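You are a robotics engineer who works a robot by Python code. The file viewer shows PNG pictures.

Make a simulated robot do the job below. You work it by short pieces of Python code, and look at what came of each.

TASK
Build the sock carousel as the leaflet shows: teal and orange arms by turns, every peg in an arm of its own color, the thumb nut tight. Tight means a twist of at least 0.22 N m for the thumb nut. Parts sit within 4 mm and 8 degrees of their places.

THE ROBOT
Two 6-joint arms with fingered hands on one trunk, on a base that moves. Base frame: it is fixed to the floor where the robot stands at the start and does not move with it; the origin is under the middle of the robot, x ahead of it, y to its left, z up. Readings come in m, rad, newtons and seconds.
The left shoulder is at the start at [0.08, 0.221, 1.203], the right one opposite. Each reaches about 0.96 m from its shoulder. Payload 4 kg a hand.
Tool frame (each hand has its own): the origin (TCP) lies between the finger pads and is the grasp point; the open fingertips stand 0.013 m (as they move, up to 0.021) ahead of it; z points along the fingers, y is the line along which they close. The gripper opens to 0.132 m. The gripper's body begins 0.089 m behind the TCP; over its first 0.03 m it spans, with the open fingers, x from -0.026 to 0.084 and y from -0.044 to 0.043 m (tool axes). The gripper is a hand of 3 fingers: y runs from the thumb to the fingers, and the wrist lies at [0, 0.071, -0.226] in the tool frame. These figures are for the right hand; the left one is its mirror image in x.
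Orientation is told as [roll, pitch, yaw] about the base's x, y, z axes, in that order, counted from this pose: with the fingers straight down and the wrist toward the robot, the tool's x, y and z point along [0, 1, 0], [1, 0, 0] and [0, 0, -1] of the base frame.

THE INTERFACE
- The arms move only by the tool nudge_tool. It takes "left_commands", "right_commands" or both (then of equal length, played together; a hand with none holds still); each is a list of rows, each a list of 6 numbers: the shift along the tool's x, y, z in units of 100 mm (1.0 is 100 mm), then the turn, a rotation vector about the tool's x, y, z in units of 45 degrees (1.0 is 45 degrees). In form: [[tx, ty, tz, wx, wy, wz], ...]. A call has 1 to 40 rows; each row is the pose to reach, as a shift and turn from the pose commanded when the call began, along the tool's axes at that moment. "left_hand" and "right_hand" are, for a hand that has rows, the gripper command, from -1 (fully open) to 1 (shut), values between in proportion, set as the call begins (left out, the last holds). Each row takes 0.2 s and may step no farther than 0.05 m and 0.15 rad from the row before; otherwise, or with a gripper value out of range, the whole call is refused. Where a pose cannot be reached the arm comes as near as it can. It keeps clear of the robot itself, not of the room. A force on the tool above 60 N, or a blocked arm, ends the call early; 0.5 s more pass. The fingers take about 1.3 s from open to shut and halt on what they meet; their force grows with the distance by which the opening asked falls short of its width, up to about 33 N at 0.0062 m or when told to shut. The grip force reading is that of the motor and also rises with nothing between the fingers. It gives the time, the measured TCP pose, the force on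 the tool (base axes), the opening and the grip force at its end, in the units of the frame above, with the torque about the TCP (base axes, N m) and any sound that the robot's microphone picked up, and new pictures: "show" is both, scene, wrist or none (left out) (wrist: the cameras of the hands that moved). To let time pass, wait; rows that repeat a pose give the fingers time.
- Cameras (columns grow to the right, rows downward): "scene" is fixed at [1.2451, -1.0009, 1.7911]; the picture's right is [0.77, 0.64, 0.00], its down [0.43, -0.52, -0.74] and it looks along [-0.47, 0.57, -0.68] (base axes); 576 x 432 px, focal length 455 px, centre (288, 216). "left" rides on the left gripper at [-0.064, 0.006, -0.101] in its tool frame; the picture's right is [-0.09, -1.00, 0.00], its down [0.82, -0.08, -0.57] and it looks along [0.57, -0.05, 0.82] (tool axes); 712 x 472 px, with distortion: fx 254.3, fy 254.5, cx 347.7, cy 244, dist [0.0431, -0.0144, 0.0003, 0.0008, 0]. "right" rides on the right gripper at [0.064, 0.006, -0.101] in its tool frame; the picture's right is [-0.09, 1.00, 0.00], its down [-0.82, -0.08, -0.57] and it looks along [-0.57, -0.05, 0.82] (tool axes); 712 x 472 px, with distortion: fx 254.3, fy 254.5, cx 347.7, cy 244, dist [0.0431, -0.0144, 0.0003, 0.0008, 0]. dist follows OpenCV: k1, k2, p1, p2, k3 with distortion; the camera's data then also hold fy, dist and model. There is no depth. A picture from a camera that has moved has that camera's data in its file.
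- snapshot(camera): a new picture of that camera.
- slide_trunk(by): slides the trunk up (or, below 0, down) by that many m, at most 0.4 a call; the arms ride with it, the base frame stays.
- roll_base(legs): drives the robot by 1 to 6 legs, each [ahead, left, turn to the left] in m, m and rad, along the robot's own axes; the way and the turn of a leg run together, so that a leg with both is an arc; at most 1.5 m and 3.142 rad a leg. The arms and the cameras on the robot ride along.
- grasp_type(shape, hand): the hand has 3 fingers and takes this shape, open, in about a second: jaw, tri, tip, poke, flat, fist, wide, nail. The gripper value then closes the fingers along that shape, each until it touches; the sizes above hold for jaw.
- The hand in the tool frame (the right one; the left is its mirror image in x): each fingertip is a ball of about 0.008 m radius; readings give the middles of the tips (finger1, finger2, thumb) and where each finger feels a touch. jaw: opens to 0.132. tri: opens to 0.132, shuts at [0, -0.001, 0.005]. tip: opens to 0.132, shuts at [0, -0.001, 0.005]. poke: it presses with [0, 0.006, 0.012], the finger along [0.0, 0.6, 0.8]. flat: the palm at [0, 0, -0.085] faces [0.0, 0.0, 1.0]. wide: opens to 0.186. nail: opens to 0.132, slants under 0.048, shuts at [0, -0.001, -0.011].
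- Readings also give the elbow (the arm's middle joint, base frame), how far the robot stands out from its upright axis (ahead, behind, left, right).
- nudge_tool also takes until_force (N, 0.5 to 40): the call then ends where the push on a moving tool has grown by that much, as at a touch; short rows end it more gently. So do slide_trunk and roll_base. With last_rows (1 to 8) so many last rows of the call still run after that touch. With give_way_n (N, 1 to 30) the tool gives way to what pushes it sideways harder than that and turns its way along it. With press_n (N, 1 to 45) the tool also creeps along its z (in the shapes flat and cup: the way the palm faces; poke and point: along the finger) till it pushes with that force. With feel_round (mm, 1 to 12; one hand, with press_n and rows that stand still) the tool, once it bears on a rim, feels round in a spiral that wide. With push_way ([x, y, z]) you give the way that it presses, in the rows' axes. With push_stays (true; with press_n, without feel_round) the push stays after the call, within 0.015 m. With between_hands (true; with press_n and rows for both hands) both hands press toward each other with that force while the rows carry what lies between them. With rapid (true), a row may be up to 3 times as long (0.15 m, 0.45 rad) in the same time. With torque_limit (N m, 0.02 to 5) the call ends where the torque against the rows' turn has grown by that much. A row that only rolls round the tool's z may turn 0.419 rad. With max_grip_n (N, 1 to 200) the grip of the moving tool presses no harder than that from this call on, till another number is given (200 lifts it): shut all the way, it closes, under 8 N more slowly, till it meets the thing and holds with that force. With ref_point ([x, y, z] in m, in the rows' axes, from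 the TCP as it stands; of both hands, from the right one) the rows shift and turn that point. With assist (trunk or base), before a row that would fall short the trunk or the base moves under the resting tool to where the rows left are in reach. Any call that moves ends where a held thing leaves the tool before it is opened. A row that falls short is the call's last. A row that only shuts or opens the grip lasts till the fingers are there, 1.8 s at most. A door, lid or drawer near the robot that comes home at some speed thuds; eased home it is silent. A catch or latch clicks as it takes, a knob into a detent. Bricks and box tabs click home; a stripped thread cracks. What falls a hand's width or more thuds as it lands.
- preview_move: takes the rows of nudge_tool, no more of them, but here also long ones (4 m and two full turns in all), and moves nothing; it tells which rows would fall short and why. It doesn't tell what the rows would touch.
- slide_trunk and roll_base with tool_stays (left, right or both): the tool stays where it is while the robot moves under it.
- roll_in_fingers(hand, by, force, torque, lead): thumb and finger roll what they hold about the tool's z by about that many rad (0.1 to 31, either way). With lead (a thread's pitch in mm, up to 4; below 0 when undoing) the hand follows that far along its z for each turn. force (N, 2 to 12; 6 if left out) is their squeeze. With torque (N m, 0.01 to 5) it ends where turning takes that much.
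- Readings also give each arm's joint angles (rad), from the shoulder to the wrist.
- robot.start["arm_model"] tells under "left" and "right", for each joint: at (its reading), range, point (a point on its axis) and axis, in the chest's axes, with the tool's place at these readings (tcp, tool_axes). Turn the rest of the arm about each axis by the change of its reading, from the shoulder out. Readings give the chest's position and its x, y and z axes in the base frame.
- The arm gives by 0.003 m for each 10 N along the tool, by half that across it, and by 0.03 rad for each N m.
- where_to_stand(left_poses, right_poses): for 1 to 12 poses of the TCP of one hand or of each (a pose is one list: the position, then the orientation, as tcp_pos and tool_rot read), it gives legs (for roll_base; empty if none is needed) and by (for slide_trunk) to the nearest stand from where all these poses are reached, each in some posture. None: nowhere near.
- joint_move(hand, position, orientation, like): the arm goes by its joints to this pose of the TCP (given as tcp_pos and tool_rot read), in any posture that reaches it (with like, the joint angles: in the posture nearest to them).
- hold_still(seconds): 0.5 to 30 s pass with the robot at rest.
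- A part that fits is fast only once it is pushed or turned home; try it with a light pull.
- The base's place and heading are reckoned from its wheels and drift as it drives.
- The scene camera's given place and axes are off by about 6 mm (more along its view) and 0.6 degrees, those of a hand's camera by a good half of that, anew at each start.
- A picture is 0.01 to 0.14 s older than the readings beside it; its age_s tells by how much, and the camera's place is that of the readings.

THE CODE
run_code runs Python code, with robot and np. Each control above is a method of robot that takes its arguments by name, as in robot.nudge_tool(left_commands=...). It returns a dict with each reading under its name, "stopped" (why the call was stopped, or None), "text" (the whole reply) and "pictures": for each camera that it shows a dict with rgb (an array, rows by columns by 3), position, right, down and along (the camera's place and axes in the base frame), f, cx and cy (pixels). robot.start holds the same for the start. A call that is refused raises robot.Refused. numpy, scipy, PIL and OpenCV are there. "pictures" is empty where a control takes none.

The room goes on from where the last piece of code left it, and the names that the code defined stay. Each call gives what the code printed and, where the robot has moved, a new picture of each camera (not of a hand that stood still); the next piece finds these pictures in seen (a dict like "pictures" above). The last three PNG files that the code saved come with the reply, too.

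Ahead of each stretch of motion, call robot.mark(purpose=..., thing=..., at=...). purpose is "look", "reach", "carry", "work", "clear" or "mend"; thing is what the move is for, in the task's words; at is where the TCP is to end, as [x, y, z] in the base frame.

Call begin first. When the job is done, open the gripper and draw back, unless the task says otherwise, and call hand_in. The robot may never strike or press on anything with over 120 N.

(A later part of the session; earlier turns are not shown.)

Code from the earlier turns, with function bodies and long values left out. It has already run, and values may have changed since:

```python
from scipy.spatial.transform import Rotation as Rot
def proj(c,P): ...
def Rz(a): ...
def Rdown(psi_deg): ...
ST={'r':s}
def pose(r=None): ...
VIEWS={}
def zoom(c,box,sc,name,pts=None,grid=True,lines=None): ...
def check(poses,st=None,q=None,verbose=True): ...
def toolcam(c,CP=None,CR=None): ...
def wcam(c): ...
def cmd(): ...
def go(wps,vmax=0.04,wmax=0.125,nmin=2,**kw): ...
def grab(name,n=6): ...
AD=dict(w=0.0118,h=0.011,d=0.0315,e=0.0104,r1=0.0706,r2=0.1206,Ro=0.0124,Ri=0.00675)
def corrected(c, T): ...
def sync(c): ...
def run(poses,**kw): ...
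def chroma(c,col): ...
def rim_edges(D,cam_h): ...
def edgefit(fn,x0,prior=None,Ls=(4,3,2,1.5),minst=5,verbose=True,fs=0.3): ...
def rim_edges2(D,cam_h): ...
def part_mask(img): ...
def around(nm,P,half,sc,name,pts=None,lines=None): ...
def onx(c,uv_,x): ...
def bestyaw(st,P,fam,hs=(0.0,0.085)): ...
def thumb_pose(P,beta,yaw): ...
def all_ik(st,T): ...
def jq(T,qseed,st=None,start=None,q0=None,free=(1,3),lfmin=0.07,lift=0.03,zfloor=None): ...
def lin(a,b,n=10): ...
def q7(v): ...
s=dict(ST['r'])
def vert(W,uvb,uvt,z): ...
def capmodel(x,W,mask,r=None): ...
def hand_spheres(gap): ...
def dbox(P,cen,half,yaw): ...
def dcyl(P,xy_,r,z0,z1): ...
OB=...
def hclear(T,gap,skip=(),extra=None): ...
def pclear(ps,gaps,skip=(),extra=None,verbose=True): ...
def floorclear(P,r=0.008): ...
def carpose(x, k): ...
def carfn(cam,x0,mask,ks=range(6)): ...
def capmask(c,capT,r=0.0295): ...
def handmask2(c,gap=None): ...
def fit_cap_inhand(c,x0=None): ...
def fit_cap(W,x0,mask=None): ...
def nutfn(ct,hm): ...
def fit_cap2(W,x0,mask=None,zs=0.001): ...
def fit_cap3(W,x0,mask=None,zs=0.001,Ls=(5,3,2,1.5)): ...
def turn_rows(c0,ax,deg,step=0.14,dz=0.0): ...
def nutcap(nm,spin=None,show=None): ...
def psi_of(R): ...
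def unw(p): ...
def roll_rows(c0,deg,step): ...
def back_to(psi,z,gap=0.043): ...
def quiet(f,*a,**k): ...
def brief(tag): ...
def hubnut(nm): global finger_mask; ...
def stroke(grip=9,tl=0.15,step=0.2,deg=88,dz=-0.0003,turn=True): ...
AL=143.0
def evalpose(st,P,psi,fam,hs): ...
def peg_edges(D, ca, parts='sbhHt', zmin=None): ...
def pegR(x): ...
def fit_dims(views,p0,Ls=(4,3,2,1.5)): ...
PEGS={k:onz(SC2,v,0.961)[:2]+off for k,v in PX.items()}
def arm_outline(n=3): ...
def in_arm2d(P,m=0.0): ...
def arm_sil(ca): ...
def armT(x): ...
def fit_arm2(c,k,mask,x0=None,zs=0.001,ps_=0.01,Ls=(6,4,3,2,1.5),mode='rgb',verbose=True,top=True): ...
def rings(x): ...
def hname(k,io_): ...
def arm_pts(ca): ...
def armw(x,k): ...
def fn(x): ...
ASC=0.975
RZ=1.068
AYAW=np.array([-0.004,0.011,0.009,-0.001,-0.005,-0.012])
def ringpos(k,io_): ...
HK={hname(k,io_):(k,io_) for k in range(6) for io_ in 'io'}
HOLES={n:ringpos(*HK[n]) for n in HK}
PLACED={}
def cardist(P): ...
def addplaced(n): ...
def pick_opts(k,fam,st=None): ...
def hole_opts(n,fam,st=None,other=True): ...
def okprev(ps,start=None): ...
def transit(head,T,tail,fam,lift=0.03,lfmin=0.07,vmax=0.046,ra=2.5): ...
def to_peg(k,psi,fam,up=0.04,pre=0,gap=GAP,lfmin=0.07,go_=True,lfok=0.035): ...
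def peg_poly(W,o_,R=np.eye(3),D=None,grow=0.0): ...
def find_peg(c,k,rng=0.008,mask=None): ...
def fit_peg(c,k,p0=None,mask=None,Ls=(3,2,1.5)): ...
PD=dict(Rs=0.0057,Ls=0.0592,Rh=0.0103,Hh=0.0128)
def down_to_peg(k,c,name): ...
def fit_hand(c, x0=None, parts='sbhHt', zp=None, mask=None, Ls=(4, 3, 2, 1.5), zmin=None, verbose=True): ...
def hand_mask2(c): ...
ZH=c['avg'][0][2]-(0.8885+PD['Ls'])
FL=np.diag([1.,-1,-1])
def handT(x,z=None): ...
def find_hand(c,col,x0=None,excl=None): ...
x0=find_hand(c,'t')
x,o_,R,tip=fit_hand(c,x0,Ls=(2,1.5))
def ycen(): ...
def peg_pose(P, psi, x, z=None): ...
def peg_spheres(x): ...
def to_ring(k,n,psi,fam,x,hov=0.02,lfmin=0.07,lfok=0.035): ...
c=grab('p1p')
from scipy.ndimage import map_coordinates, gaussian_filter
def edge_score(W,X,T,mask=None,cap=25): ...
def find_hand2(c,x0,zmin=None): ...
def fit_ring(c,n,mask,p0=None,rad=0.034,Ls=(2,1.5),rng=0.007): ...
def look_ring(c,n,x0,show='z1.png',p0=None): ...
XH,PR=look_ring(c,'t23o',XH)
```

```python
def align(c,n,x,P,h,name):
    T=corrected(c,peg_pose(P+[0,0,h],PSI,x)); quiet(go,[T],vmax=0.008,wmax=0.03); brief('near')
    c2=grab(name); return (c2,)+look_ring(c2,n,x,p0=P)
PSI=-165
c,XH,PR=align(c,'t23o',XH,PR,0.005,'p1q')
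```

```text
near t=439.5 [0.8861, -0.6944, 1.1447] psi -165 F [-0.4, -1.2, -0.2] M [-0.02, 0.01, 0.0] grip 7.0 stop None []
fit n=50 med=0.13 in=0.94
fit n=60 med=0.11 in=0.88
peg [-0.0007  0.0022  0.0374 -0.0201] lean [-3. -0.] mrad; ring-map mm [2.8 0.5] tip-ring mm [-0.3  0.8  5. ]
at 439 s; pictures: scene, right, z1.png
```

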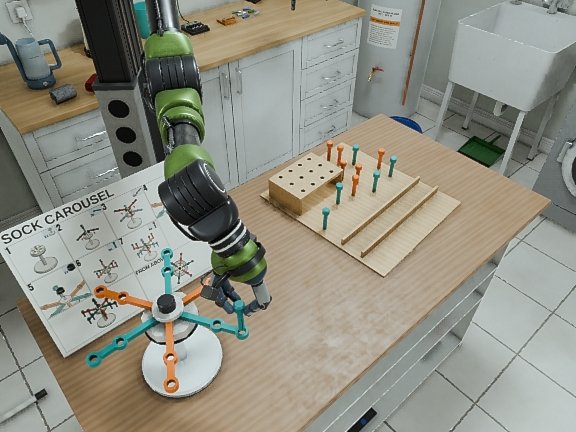

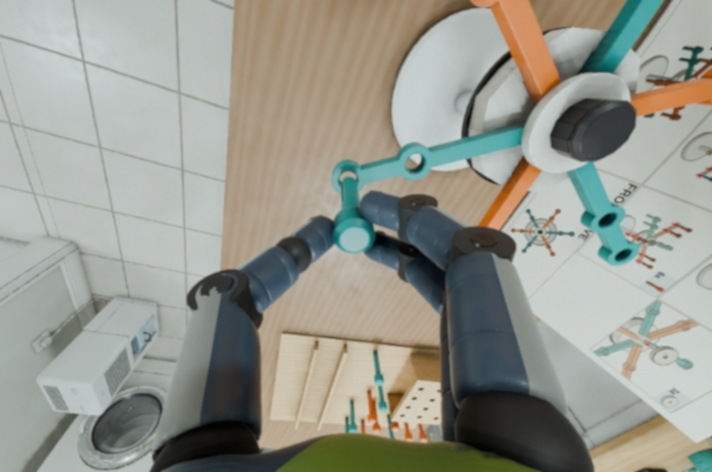

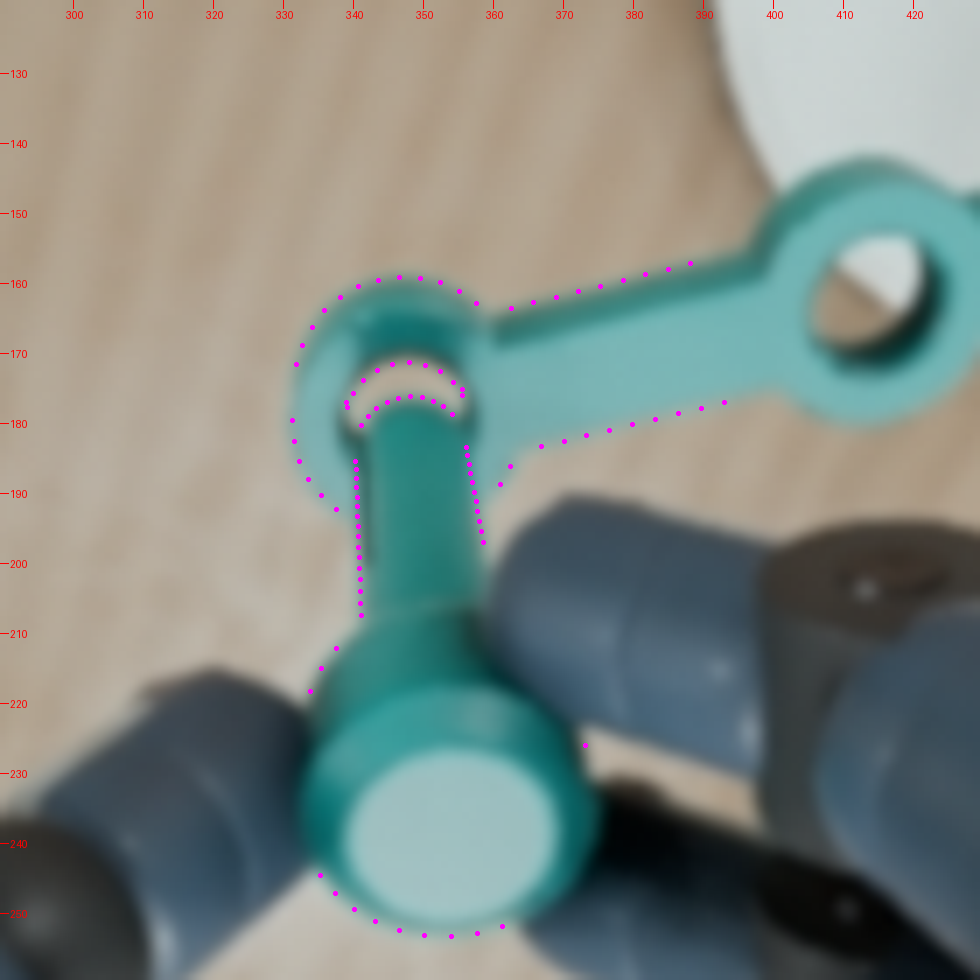

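```python
def insert(c,x,P,uf=3.0,gain=0.8):
    c0=cmd(); o_,R=handT(x); tip=c['tcp'][0]+c['tcp'][1]@(o_+R@[0,0,-PD['Ls']]); d=np.r_[(P-tip)[:2],0]*gain; h=tip[2]-P[2]; L=h+PD['Ls']
    zs=[0.0015,h-0.0015,h+0.001,h+0.004]; 
    while zs[-1]<L-0.009: zs.append(zs[-1]+0.005)
    while zs[-1]<L+0.005: zs.append(zs[-1]+0.002)
    ps=[(c0[0]+d*min(1,(i+1)/2)+[0,0,-z],c0[1]) for i,z in enumerate(zs)]
    r=quiet(run,ps,until_force=uf); brief('insert'); und=(pose()[0]+pose()[1]@o_)[2]
    print('head underside above ring mm %.1f'%((und-P[2])*1e3),r.get('right_touch')); return und-P[2]
dz=insert(c,XH,PR)
c=grab('p1s'); zoom(c,(280,150,420,280),7,'z1.png')
```

```text
insert t=443.8 [0.8863, -0.6969, 1.0815] psi -165 F [-0.1, 0.3, 1.1] M [-0.02, 0.05, -0.02] grip 7.4 stop stopped in row 19 (right hand): the force on the tool changed by as much as was asked; the commanded pose now lies on the row's line, as far along as the tool got [('stopped in row 19 (right hand)', "the force on the tool changed by as much as was asked; the commanded pose now lies on the row's line, as far along as the tool got")]
head underside above ring mm 1.8 [[0.0071, 0.0115, 0.007], [-0.0069, 0.0112, 0.0057], [0.0001, -0.0071, 0.0042]]
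at 444 s; pictures: scene, right, z1.png
```

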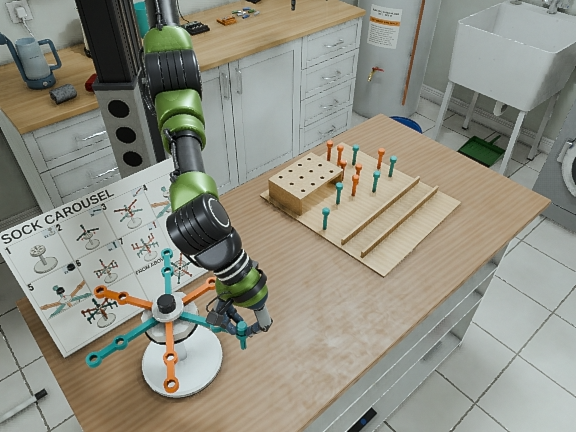

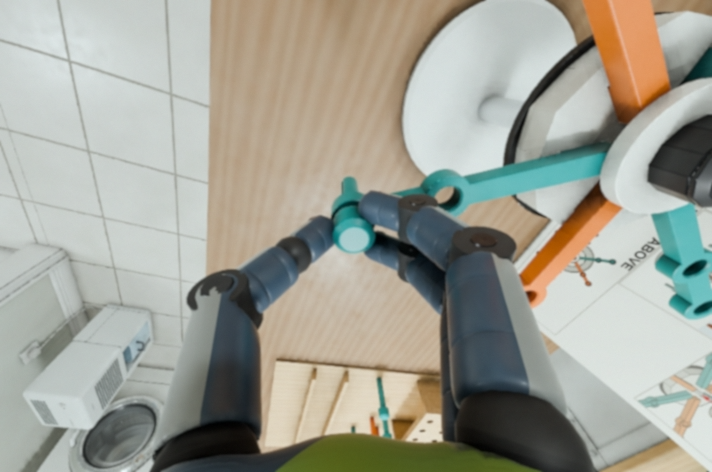

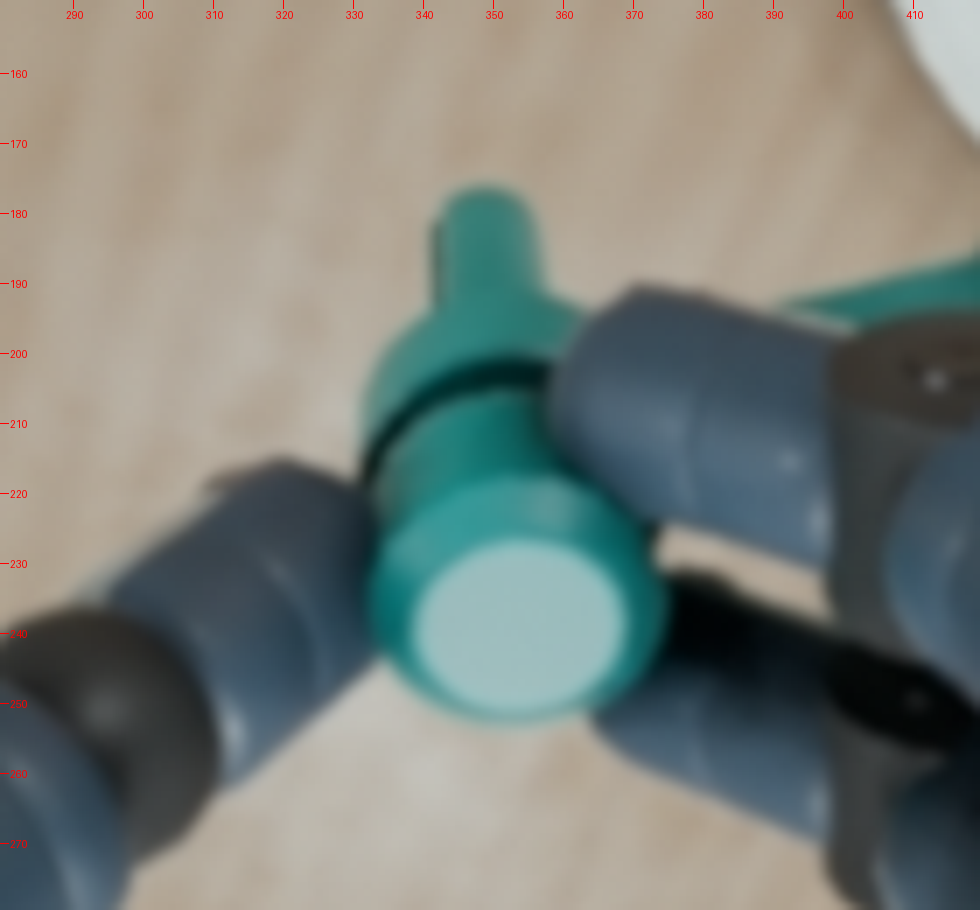

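```python
robot.mark(purpose='work',thing='teal peg: press home and try it',at=[float(v) for v in cmd()[0]])
c0=cmd(); r=quiet(run,[(c0[0]+[0,0,-0.0008*(i+1)],c0[1]) for i in range(7)],until_force=5,max_grip_n=10); brief('press'); z0=pose()[0][2]
c0=cmd(); r=quiet(run,[(c0[0]+[0,0,0.001*(i+1)],c0[1]) for i in range(6)],until_force=3.5); brief('pull'); print('rose mm',(pose()[0][2]-z0)*1e3)
c=grab('p1t'); zoom(c,(280,150,420,280),7,'z1.png')
```

```text
press t=445.8 [0.8861, -0.6968, 1.0807] psi -165 F [-1.1, -0.3, 2.9] M [-0.01, 0.06, 0.02] grip 9.7 stop stopped in row 7 (right hand): the force on the tool changed by as much as was asked; the commanded pose now lies on the row's line, as far along as the tool got [('stopped in row 7 (right hand)', "the force on the tool changed by as much as was asked; the commanded pose now lies on the row's line, as far along as the tool got")]
pull t=447.4 [0.8875, -0.6958, 1.0848] psi -165 F [0.3, 0.2, -0.6] M [-0.03, -0.02, 0.01] grip 10.2 stop None []
rose mm 4.0999999999999925
at 447 s; pictures: scene, right, z1.png
```

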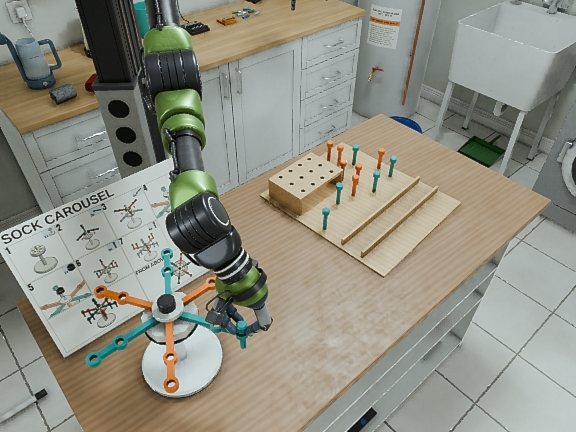

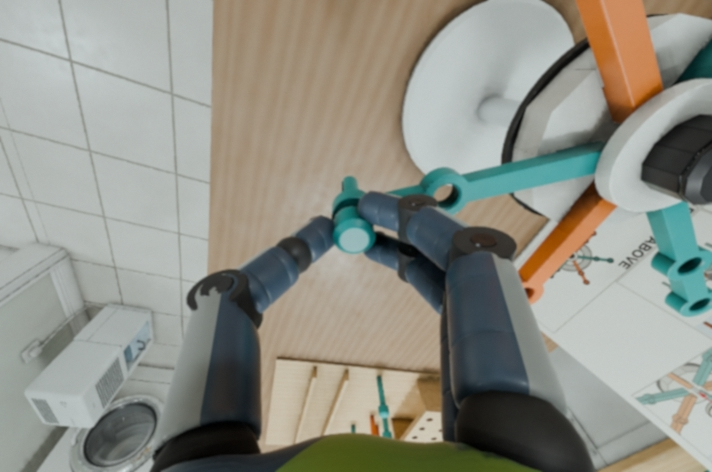

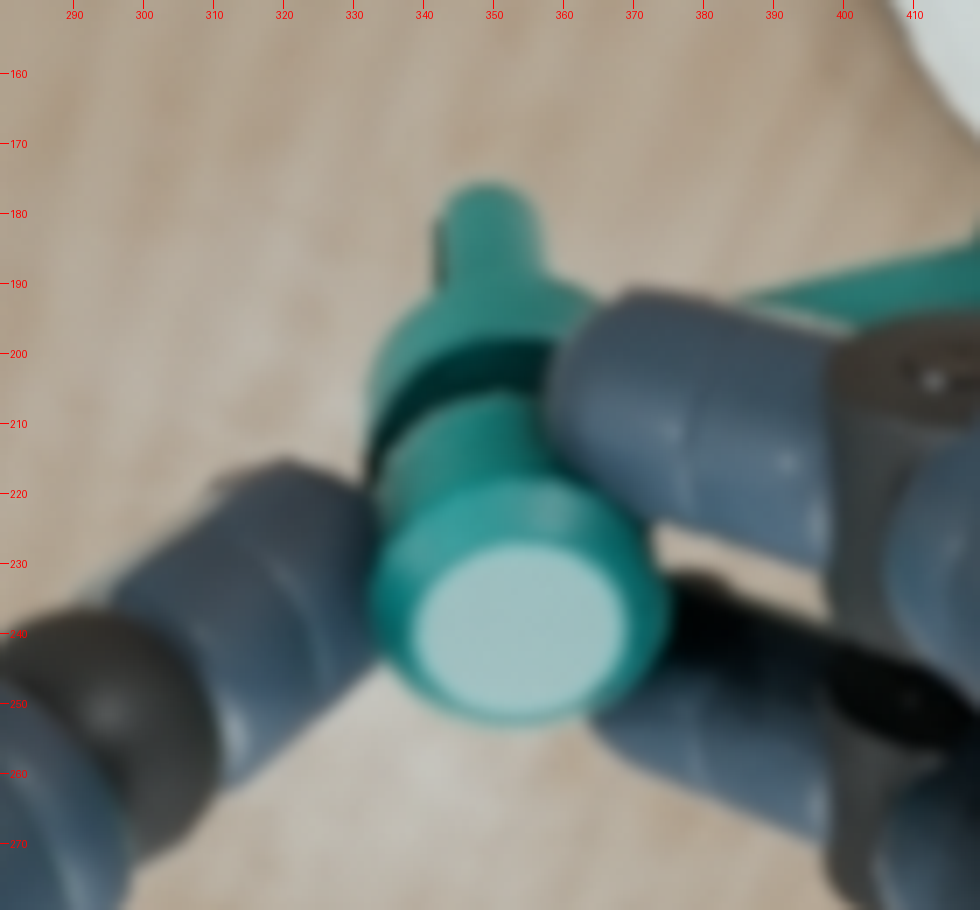

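```python
RZ=1.069
for n in HOLES: HOLES[n][2]=RZ
def brief(tag):
    r=ST['r']; ex=[(k,r[k]) for k in r if k not in s and 'touch' not in k and 'mean' not in k and k!='pictures' and not k.startswith('stopped')]
    print(tag,'t=%.1f'%r['clock'],r['right_tcp_pos'],'psi %.0f'%psi_of(pose()[1]),'F',r['right_ft_force'],'grip',r['right_gripper_force'],'gap',r['right_finger_gap'],'stop',(r['stopped'] or '')[:40],ex)
c0=cmd(); quiet(go,[(c0[0]-[0,0,0.004],c0[1])],vmax=0.003); brief('seat')
HOLES['t23o']=np.r_[PR[:2],RZ]; HOLES['t23i'][:2]+=[0.0022,0.0008]; addplaced('t23o')
def fetch(k,psi,fam,tag,**kw):
    to_peg(k,psi,fam,up=0.045,pre=1,**kw)
    c=grab(tag+'h'); quiet(sync,c); p=fit_peg(c,k); print('peg',p.round(4),'vs map mm',((p-PEGS[k])*1e3).round(1)); assert len(ST['used'])>35 and np.linalg.norm(p-PEGS[k])<0.0115
    zoom(c,(270,120,430,270),6,'z2.png',pts=ST['used']); PEGS[k]=p; return c
def take(k,c,tag):
    global ZH
    c2,e=down_to_peg(k,c,tag+'g'); assert np.linalg.norm(e)<0.004
    if np.linalg.norm(e)>0.0016: quiet(go,[(cmd()[0]+0.8*e,cmd()[1])],vmax=0.003); brief('centre')
    r=quiet(run,[cmd()]*2,hand=1,max_grip_n=7); brief('grip'); print(r['right_fingertips'],r.get('right_touch'))
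    c=grab(tag+'c'); ZH=c['avg'][0][2]-(0.8885+PD['Ls'])
    x,o_,R,tip=fit_hand(c,find_hand(c,k[0]),Ls=(2,1.5)); print('ZH %.4f'%ZH,x.round(4),'tip',tip.round(4))
    zoom(c,(280,150,420,280),7,'z1.png',pts=ST['used']); return x
c=fetch('t5',-112,-1,'p2')
XH=take('t5',c,'p2')
```

```text
seat t=448.2 [0.8853, -0.6954, 1.0824] psi -165 F [-0.6, 0.6, 0.7] grip 9.7 gap 0.0123 stop  []
rows 17 min clear ('t5', np.float64(0.02330799393100233))
check n=17 err=0.0001 margin=0.50 leaflet=0.076 dq=0.15 qend=[ 0.69  0.14  1.59  0.62 -1.41  2.02]
hover t=453.7 [0.7416, -0.2322, 0.9947] psi -112 F [0.1, -0.5, 0.6] grip 0.1 gap 0.026 stop  []
fit n=63 med=0.15 in=0.94
peg [ 0.7386 -0.2334] vs map mm [-0.9  0.6]
down t=455.4 [0.7407, -0.2331, 0.9602] psi -112 F [-0.4, 0.2, -0.5] grip 0.0 gap 0.026 stop  []
fit n=64 med=0.20 in=0.86
peg [ 0.7388 -0.233 ] error in tool mm [-0.1 -0.5] clear ('rack', np.float64(0.05683339324058145))
grip t=456.6 [0.7407, -0.233, 0.9601] psi -112 F [0.1, -0.8, 0.5] grip 7.4 gap 0.0143 stop  []
[[0.012, 0.0164, 0.0044], [-0.0118, 0.0166, 0.0047], [0.0, -0.0131, 0.0035]] [[0.0072, 0.0103, 0.0046], [-0.0077, 0.0104, 0.0043], [0.0003, -0.0076, 0.0035]]
fit n=53 med=0.26 in=0.85
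ZH 0.0122 [-0.0011  0.0028  0.0638 -0.0022] tip [-0.0012 -0.001   0.0713]
at 457 s; pictures: scene, right, z2.png, z1.png
```

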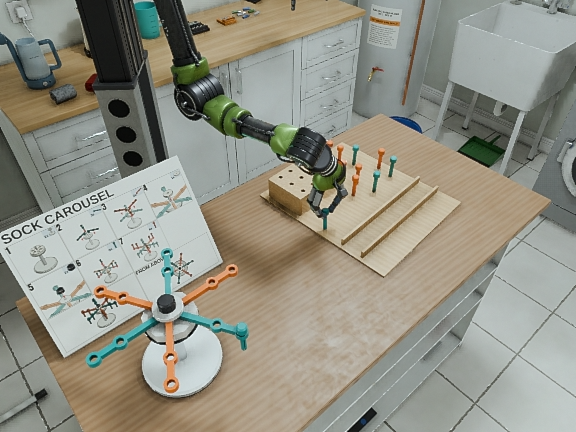

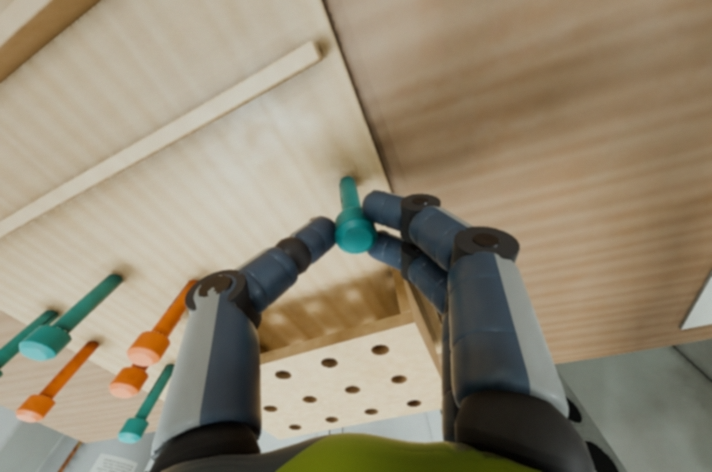

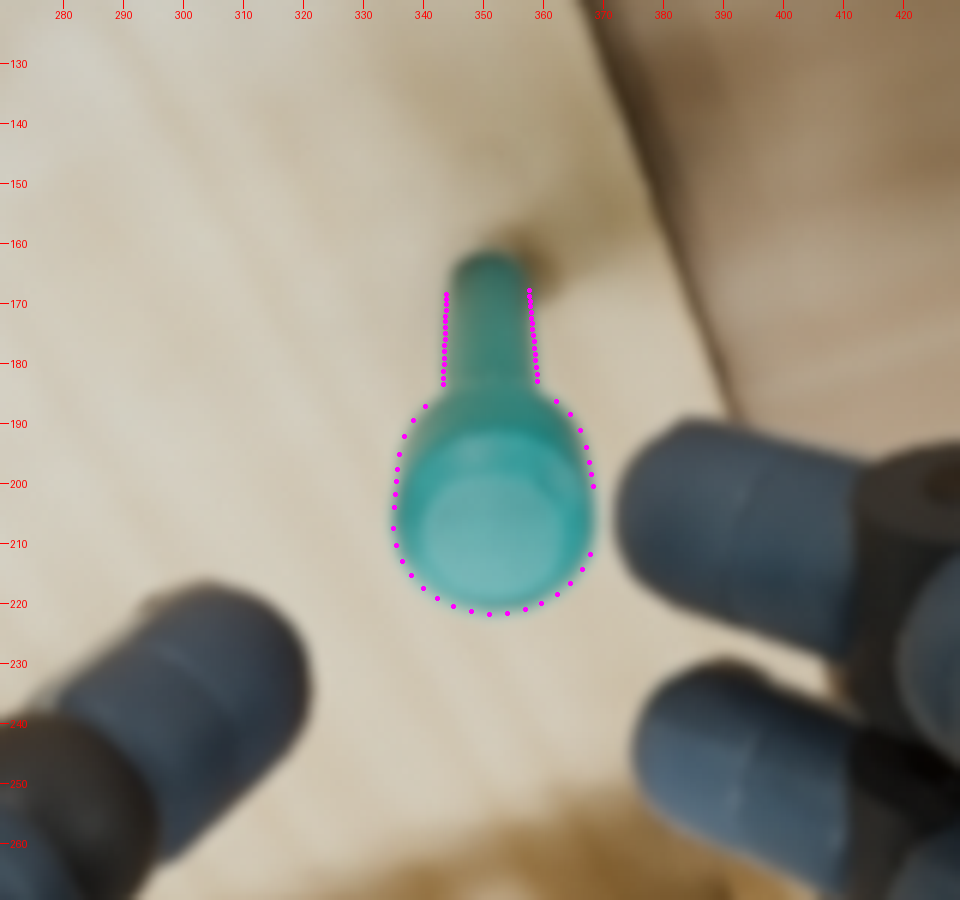

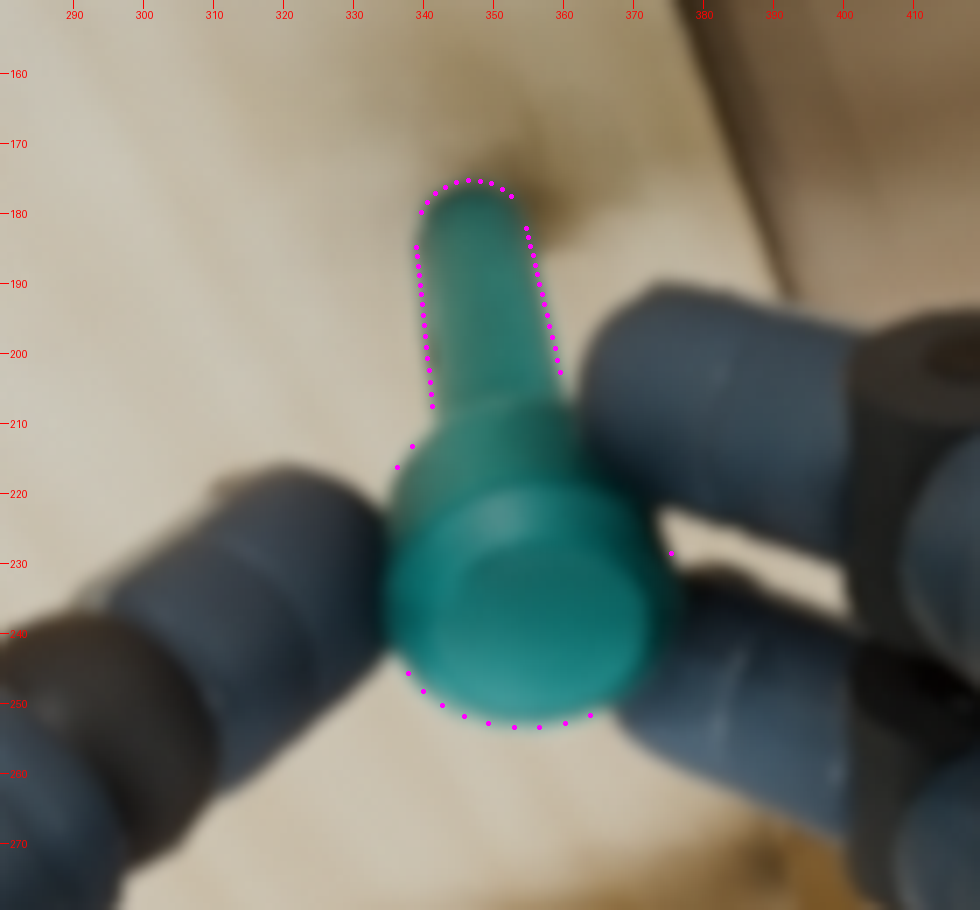

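```python
def settled(x): return np.r_[-0.0008,0.0023,max(x[2]-0.04,min(x[2],0.02)),x[3]-0.012]
def carry(k,n,psi,fam,x,tag,**kw):
    global PSI; PSI=psi
    to_ring(k,n,psi,fam,settled(x),hov=0.014,**kw)
    c=grab(tag+'p'); quiet(sync,c); x,P=look_ring(c,n,settled(x)); return c,x,P
c,XH,PR=carry('t5','t23i',-192,-1,XH,'p2')
```

```text
rows 18 first [('tray', 8), ('tray', 30), ('tray', 68), ('rack', 98), ('tray', 132)] min clear ('car', np.float64(0.014999999999999908))
check n=18 err=0.0001 margin=0.28 leaflet=0.069 dq=0.10 qend=[ 1.4   0.75  1.11  0.27 -1.24  2.7 ]
hover t=461.4 [0.8396, -0.7179, 1.1549] psi 168 F [-0.6, -0.3, 0.3] grip 7.4 gap 0.0142 stop  []
fit n=50 med=0.22 in=0.98
fit n=76 med=0.13 in=0.96
peg [-0.0013  0.0025  0.06   -0.008 ] lean [-38.  12.] mrad; ring-map mm [-1.7 -2.8] tip-ring mm [ 2.2  0.9 14.6]
at 461 s; pictures: scene, right, z1.png
```

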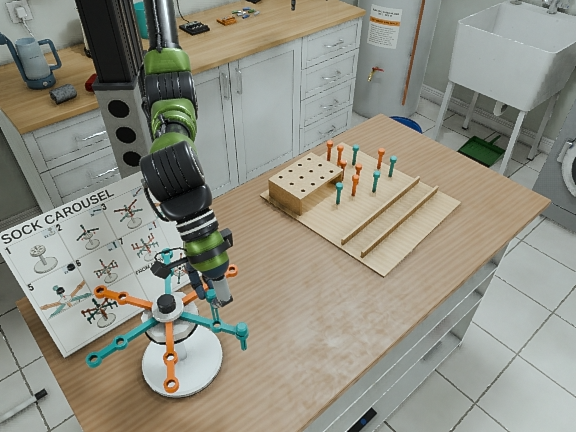

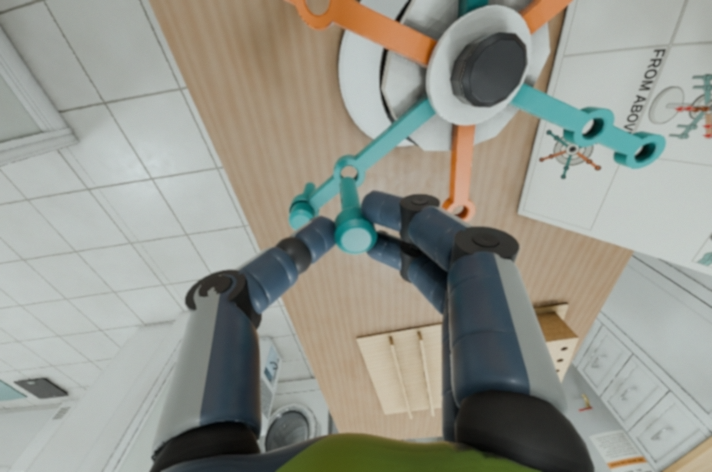

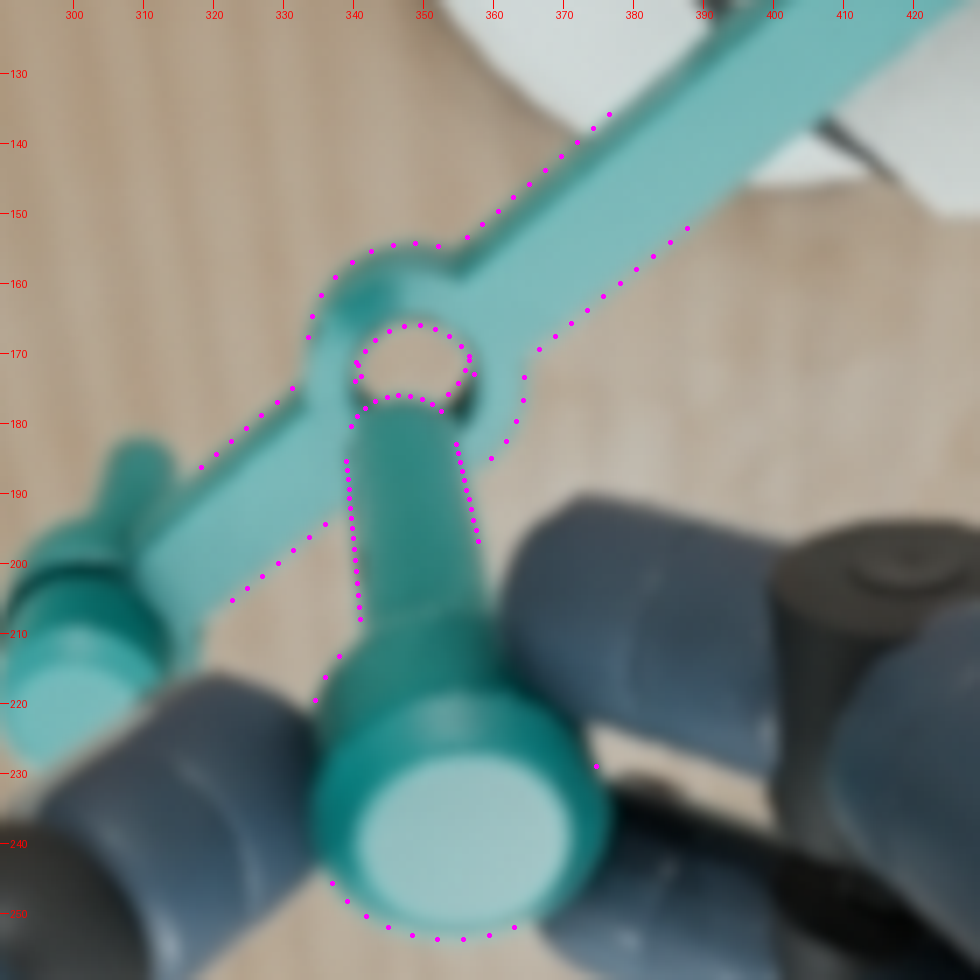

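```python
def settled(x): return np.r_[-0.001,0.0024,x[2]-0.01,x[3]-0.008]
def tiperr(c,x,P):
    o_,R=handT(x); return (c['tcp'][0]+c['tcp'][1]@(o_+R@[0,0,-PD['Ls']])-P),(c['tcp'][1]@R[:,2])[:2]
def place(c,n,x,P,tag):
    for i in range(2):
        e,lean=tiperr(c,x,P)
        if np.linalg.norm(e[:2])<(0.0012 if i==0 else 0.0016) and np.linalg.norm(lean)<0.025: break
        c,x,P=align(c,n,x,P,0.005 if i==0 else 0.003,tag+'q%d'%i)
    e,lean=tiperr(c,x,P); assert np.linalg.norm(e[:2])<0.0018
    dz=insert(c,x,P); c=grab(tag+'s'); zoom(c,(280,150,420,280),7,'z2.png')
    assert dz<0.0035,'not seated'
    HOLES[n]=np.r_[P[:2],RZ]; addplaced(n)
def insert(c,x,P,uf=3.0,gain=0.8):
    c0=cmd(); o_,R=handT(x); tip=c['tcp'][0]+c['tcp'][1]@(o_+R@[0,0,-PD['Ls']]); d=np.r_[(P-tip)[:2],0]*gain; h=tip[2]-P[2]; L=h+PD['Ls']
    zs=[0.001]
    while zs[-1]<h-0.0065: zs.append(zs[-1]+0.005)
    zs+=[max(h-0.0015,zs[-1]+0.0005),h+0.001,h+0.004]
    while zs[-1]<L-0.008: zs.append(zs[-1]+0.005)
    while zs[-1]<L+0.004: zs.append(zs[-1]+0.002)
    ps=[(c0[0]+d*min(1,(i+1)/2)+[0,0,-z],c0[1]) for i,z in enumerate(zs)]
    r=quiet(run,ps,until_force=uf); brief('insert'); und=(pose()[0]+pose()[1]@o_)[2]
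    print('head underside above ring mm %.1f'%((und-P[2])*1e3)); return und-P[2]
place(c,'t23i',XH,PR,'p2')
```

```text
near t=462.3 [0.8403, -0.7178, 1.145] psi 168 F [0.8, -0.6, 0.4] grip 6.8 gap 0.0142 stop  []
fit n=51 med=0.14 in=0.76
fit n=42 med=0.12 in=0.83
peg [-0.001   0.0026  0.0663  0.0471] lean [ 4. 55.] mrad; ring-map mm [-7.4 -6.2] tip-ring mm [ 5.3 -0.2  5.1]
near t=463.3 [0.834, -0.722, 1.1425] psi 168 F [-0.4, -0.1, 0.0] grip 7.1 gap 0.0139 stop  []
fit n=49 med=0.20 in=0.86
fit n=62 med=0.11 in=0.89
peg [-0.001   0.0026  0.0599  0.0362] lean [ 6. -9.] mrad; ring-map mm [-1.5 -2.4] tip-ring mm [-6.2 -3.3  3. ]
Traceback (most recent call last):
  File "code177", line 23, in <module>
    place(c,'t23i',XH,PR,'p2')
    ~~~~~^^^^^^^^^^^^^^^^^^^^^
  File "code177", line 9, in place
    e,lean=tiperr(c,x,P); assert np.linalg.norm(e[:2])<0.0018
                                 ^^^^^^^^^^^^^^^^^^^^^^^^^^^^
AssertionError
at 463 s; pictures: scene, right, z1.png
```

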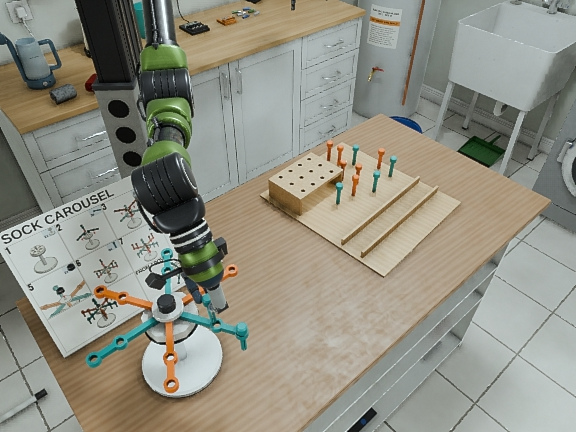

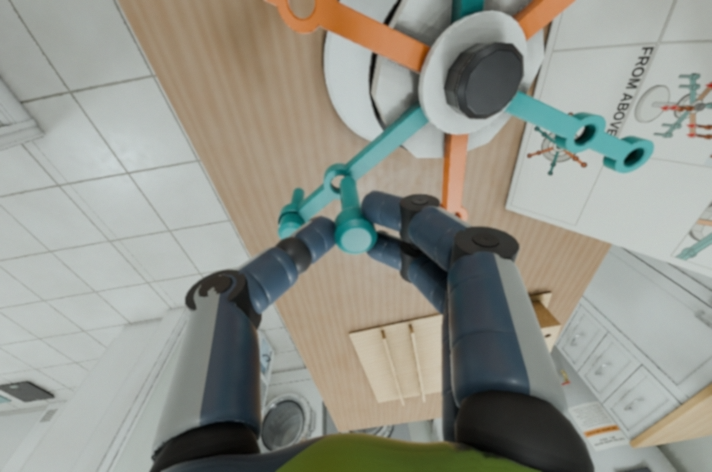

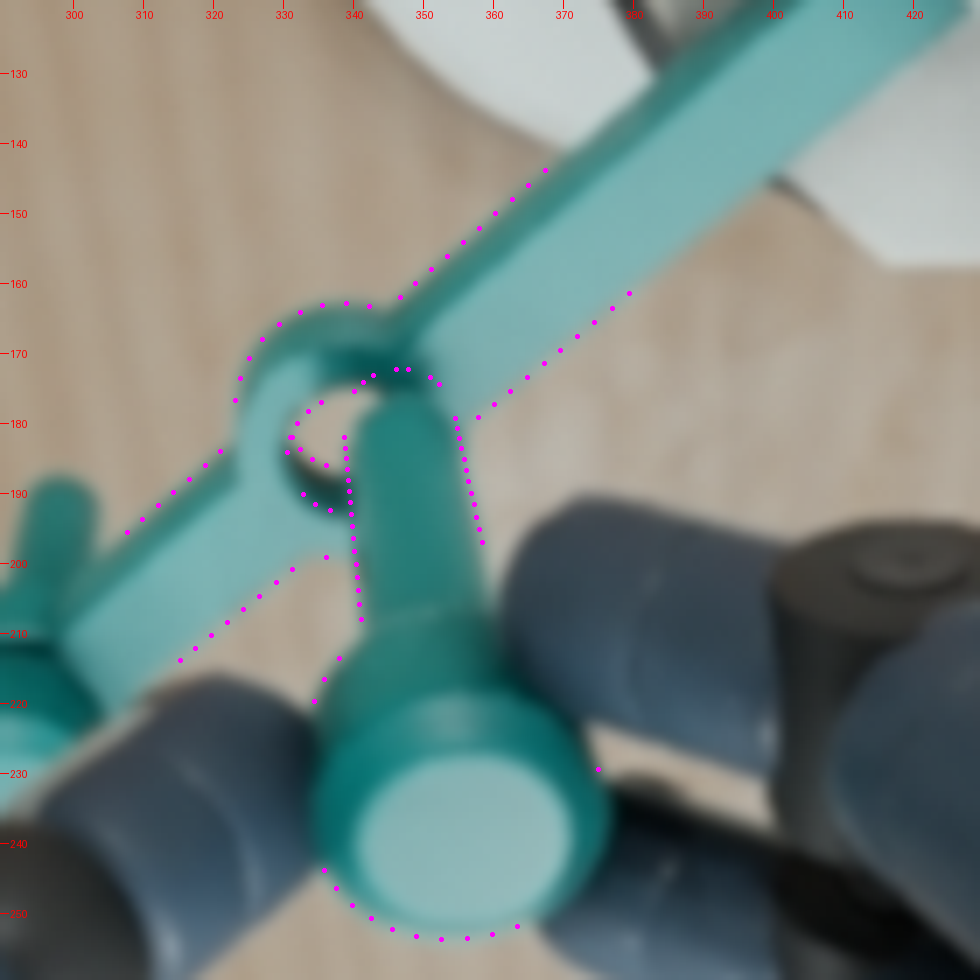

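```python
def look_near(c,n,x0,P0,show='z1.png'):
    # peg: only its sideways lean may change; its tip's fore-aft place is kept from the look higher up
    ct=toolcam(c); hm=hand_mask2(c); o_,R=handT(x0); X,T=peg_edges(PD,R.T@(ct['position']-o_),'shHt',zmin=-0.045)
    def full(y): return np.r_[x0[0],y[0],y[1],x0[3]]
    def fn(y):
        o_,R=handT(full(y)); return [(ct,X@R.T+o_,T@R.T,hm)]
    y0=np.array([x0[1],x0[2]]); y=edgefit(fn,y0,Ls=(2,1.5),prior=lambda y:0.1*(y-y0)/[0.0005,0.02],verbose=False); x=full(y); U1=ST['used']
    o_,R=handT(x); mk=hm|peg_poly(ct,o_,R,grow=0.001)
    for m_,P in PLACED.items(): mk=mk|peg_poly(wcam(c),P,grow=0.002)
    P=fit_ring(c,n,mk,p0=P0,rng=0.0021); U2=ST['used']; e,lean=tiperr(c,x,P)
    print('peg',x.round(4),'lean',(lean*1e3).round(0),'ring moved mm',((P-P0)[:2]*1e3).round(1),'tip-ring mm',(e*1e3).round(1))
    if show: zoom(c,(290,120,430,260),7,show,pts=np.r_[U1,U2])
    return x,P
x1,P1=look_near(VIEWS['p2q0'],'t23i',XH,PR,'z2.png')
x2,P2=look_near(VIEWS['p2q1'],'t23i',XH,PR,'z1.png')
```

```text
fit n=71 med=0.11 in=0.96
peg [-0.0013  0.0025  0.0645 -0.008 ] lean [-6.  1.] ring moved mm [ 0.7 -0.7] tip-ring mm [-0.4  0.7  5. ]
fit n=66 med=0.14 in=0.83
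peg [-0.0013  0.0025  0.0631 -0.008 ] lean [ -7. -52.] ring moved mm [0.1 0.4] tip-ring mm [-5.3 -0.5  3.1]
at 463 s; pictures: z2.png, z1.png
```

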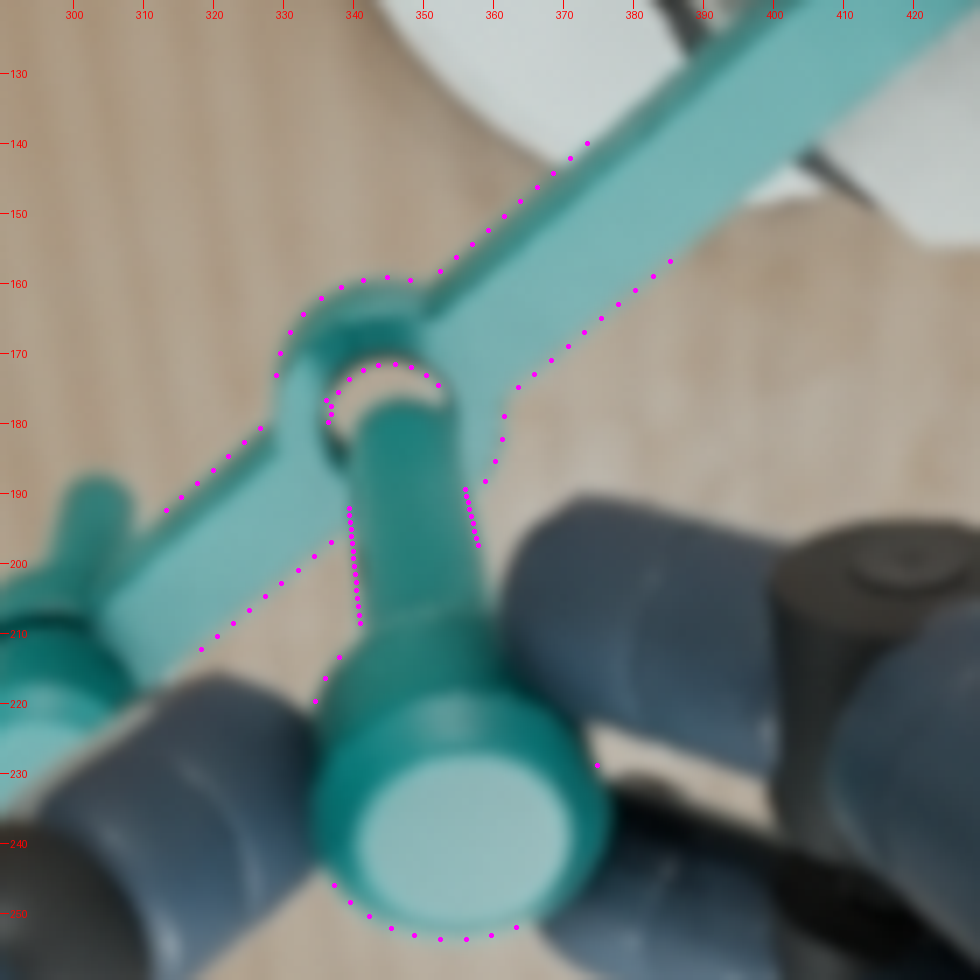

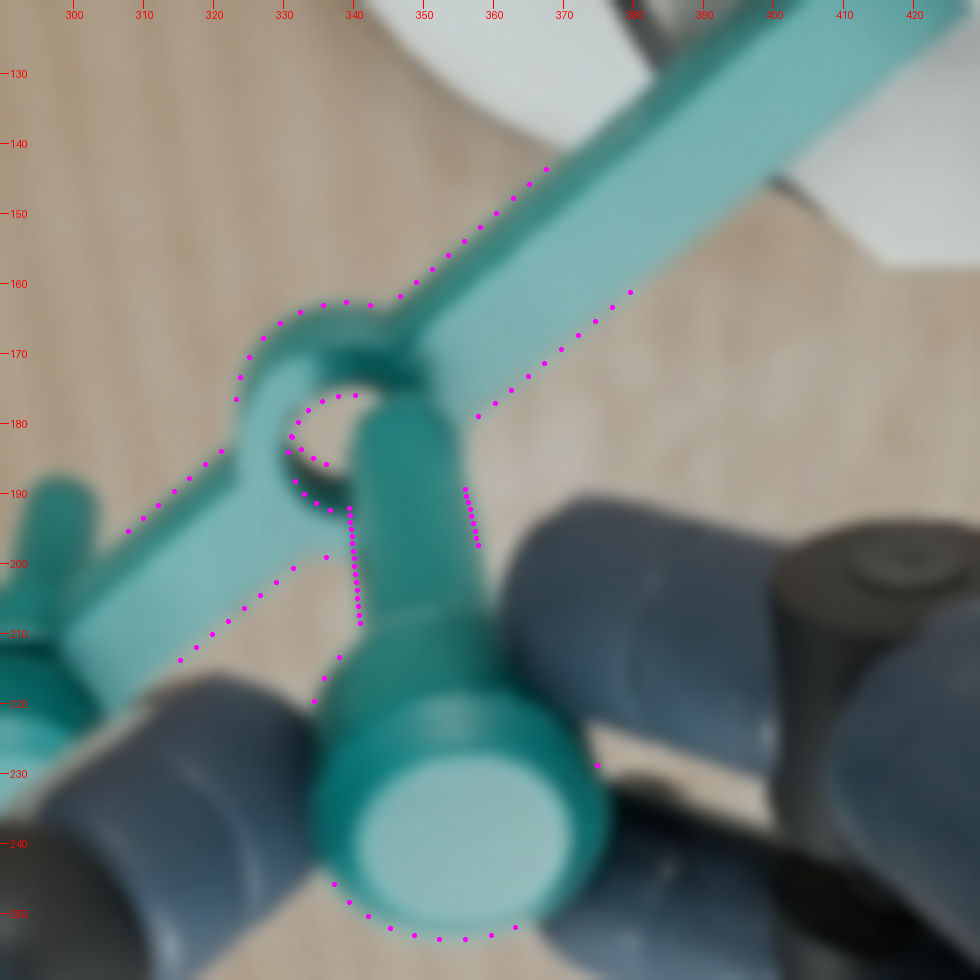

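```python
def align(c,n,x,P,h,name):
    T=corrected(c,peg_pose(P+[0,0,h],PSI,x)); quiet(go,[T],vmax=0.008,wmax=0.03); brief('near')
    c2=grab(name); return (c2,)+look_near(c2,n,x,P)
def place(c,n,x,P,tag,h=0.005):
    e,lean=tiperr(c,x,P)
    if np.linalg.norm(e[:2])>0.0015 or np.linalg.norm(lean)>0.025: c,x,P=align(c,n,x,P,h,tag+'q')
    e,lean=tiperr(c,x,P); ST['near']=(c,x,P); assert np.linalg.norm(e[:2])<0.0022,'off'
    dz=insert(c,x,P); c=grab(tag+'s'); zoom(c,(280,150,420,280),7,'z2.png')
    assert dz<0.0035,'not seated'
    HOLES[n]=np.r_[P[:2],RZ]; addplaced(n)
robot.mark(purpose='mend',thing='teal peg back over its ring',at=[float(v) for v in cmd()[0]+[0.005,0,0]])
c,x,P=align(VIEWS['p2q1'],'t23i',x2,P2,0.0035,'p2r')
robot.mark(purpose='carry',thing='teal peg into its ring',at=[float(v) for v in cmd()[0]-[0,0,0.063]])
place(c,'t23i',x,P,'p2b',h=0.003)
```

```text
near t=464.5 [0.8385, -0.7183, 1.1433] psi 168 F [0.8, -0.3, 0.0] grip 7.3 gap 0.0149 stop  []
fit n=71 med=0.12 in=0.97
peg [-0.0013  0.002   0.0392 -0.008 ] lean [23. -7.] ring moved mm [ 0.5 -0.9] tip-ring mm [-1.3  1.3  3.5]
near t=465.1 [0.8395, -0.7191, 1.1426] psi 168 F [0.5, -0.4, 0.1] grip 7.3 gap 0.0149 stop  []
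fit n=71 med=0.10 in=0.87
peg [-0.0013  0.0019  0.0389 -0.008 ] lean [2. 2.] ring moved mm [-0.4 -0.8] tip-ring mm [0.3 0.7 3. ]
insert t=469.4 [0.8385, -0.7189, 1.0799] psi 168 F [1.5, 2.0, 1.1] grip 7.6 gap 0.0149 stop stopped in row 19 (right hand): the forc []
head underside above ring mm -1.2
at 469 s; pictures: scene, right, z1.png, z2.png
```

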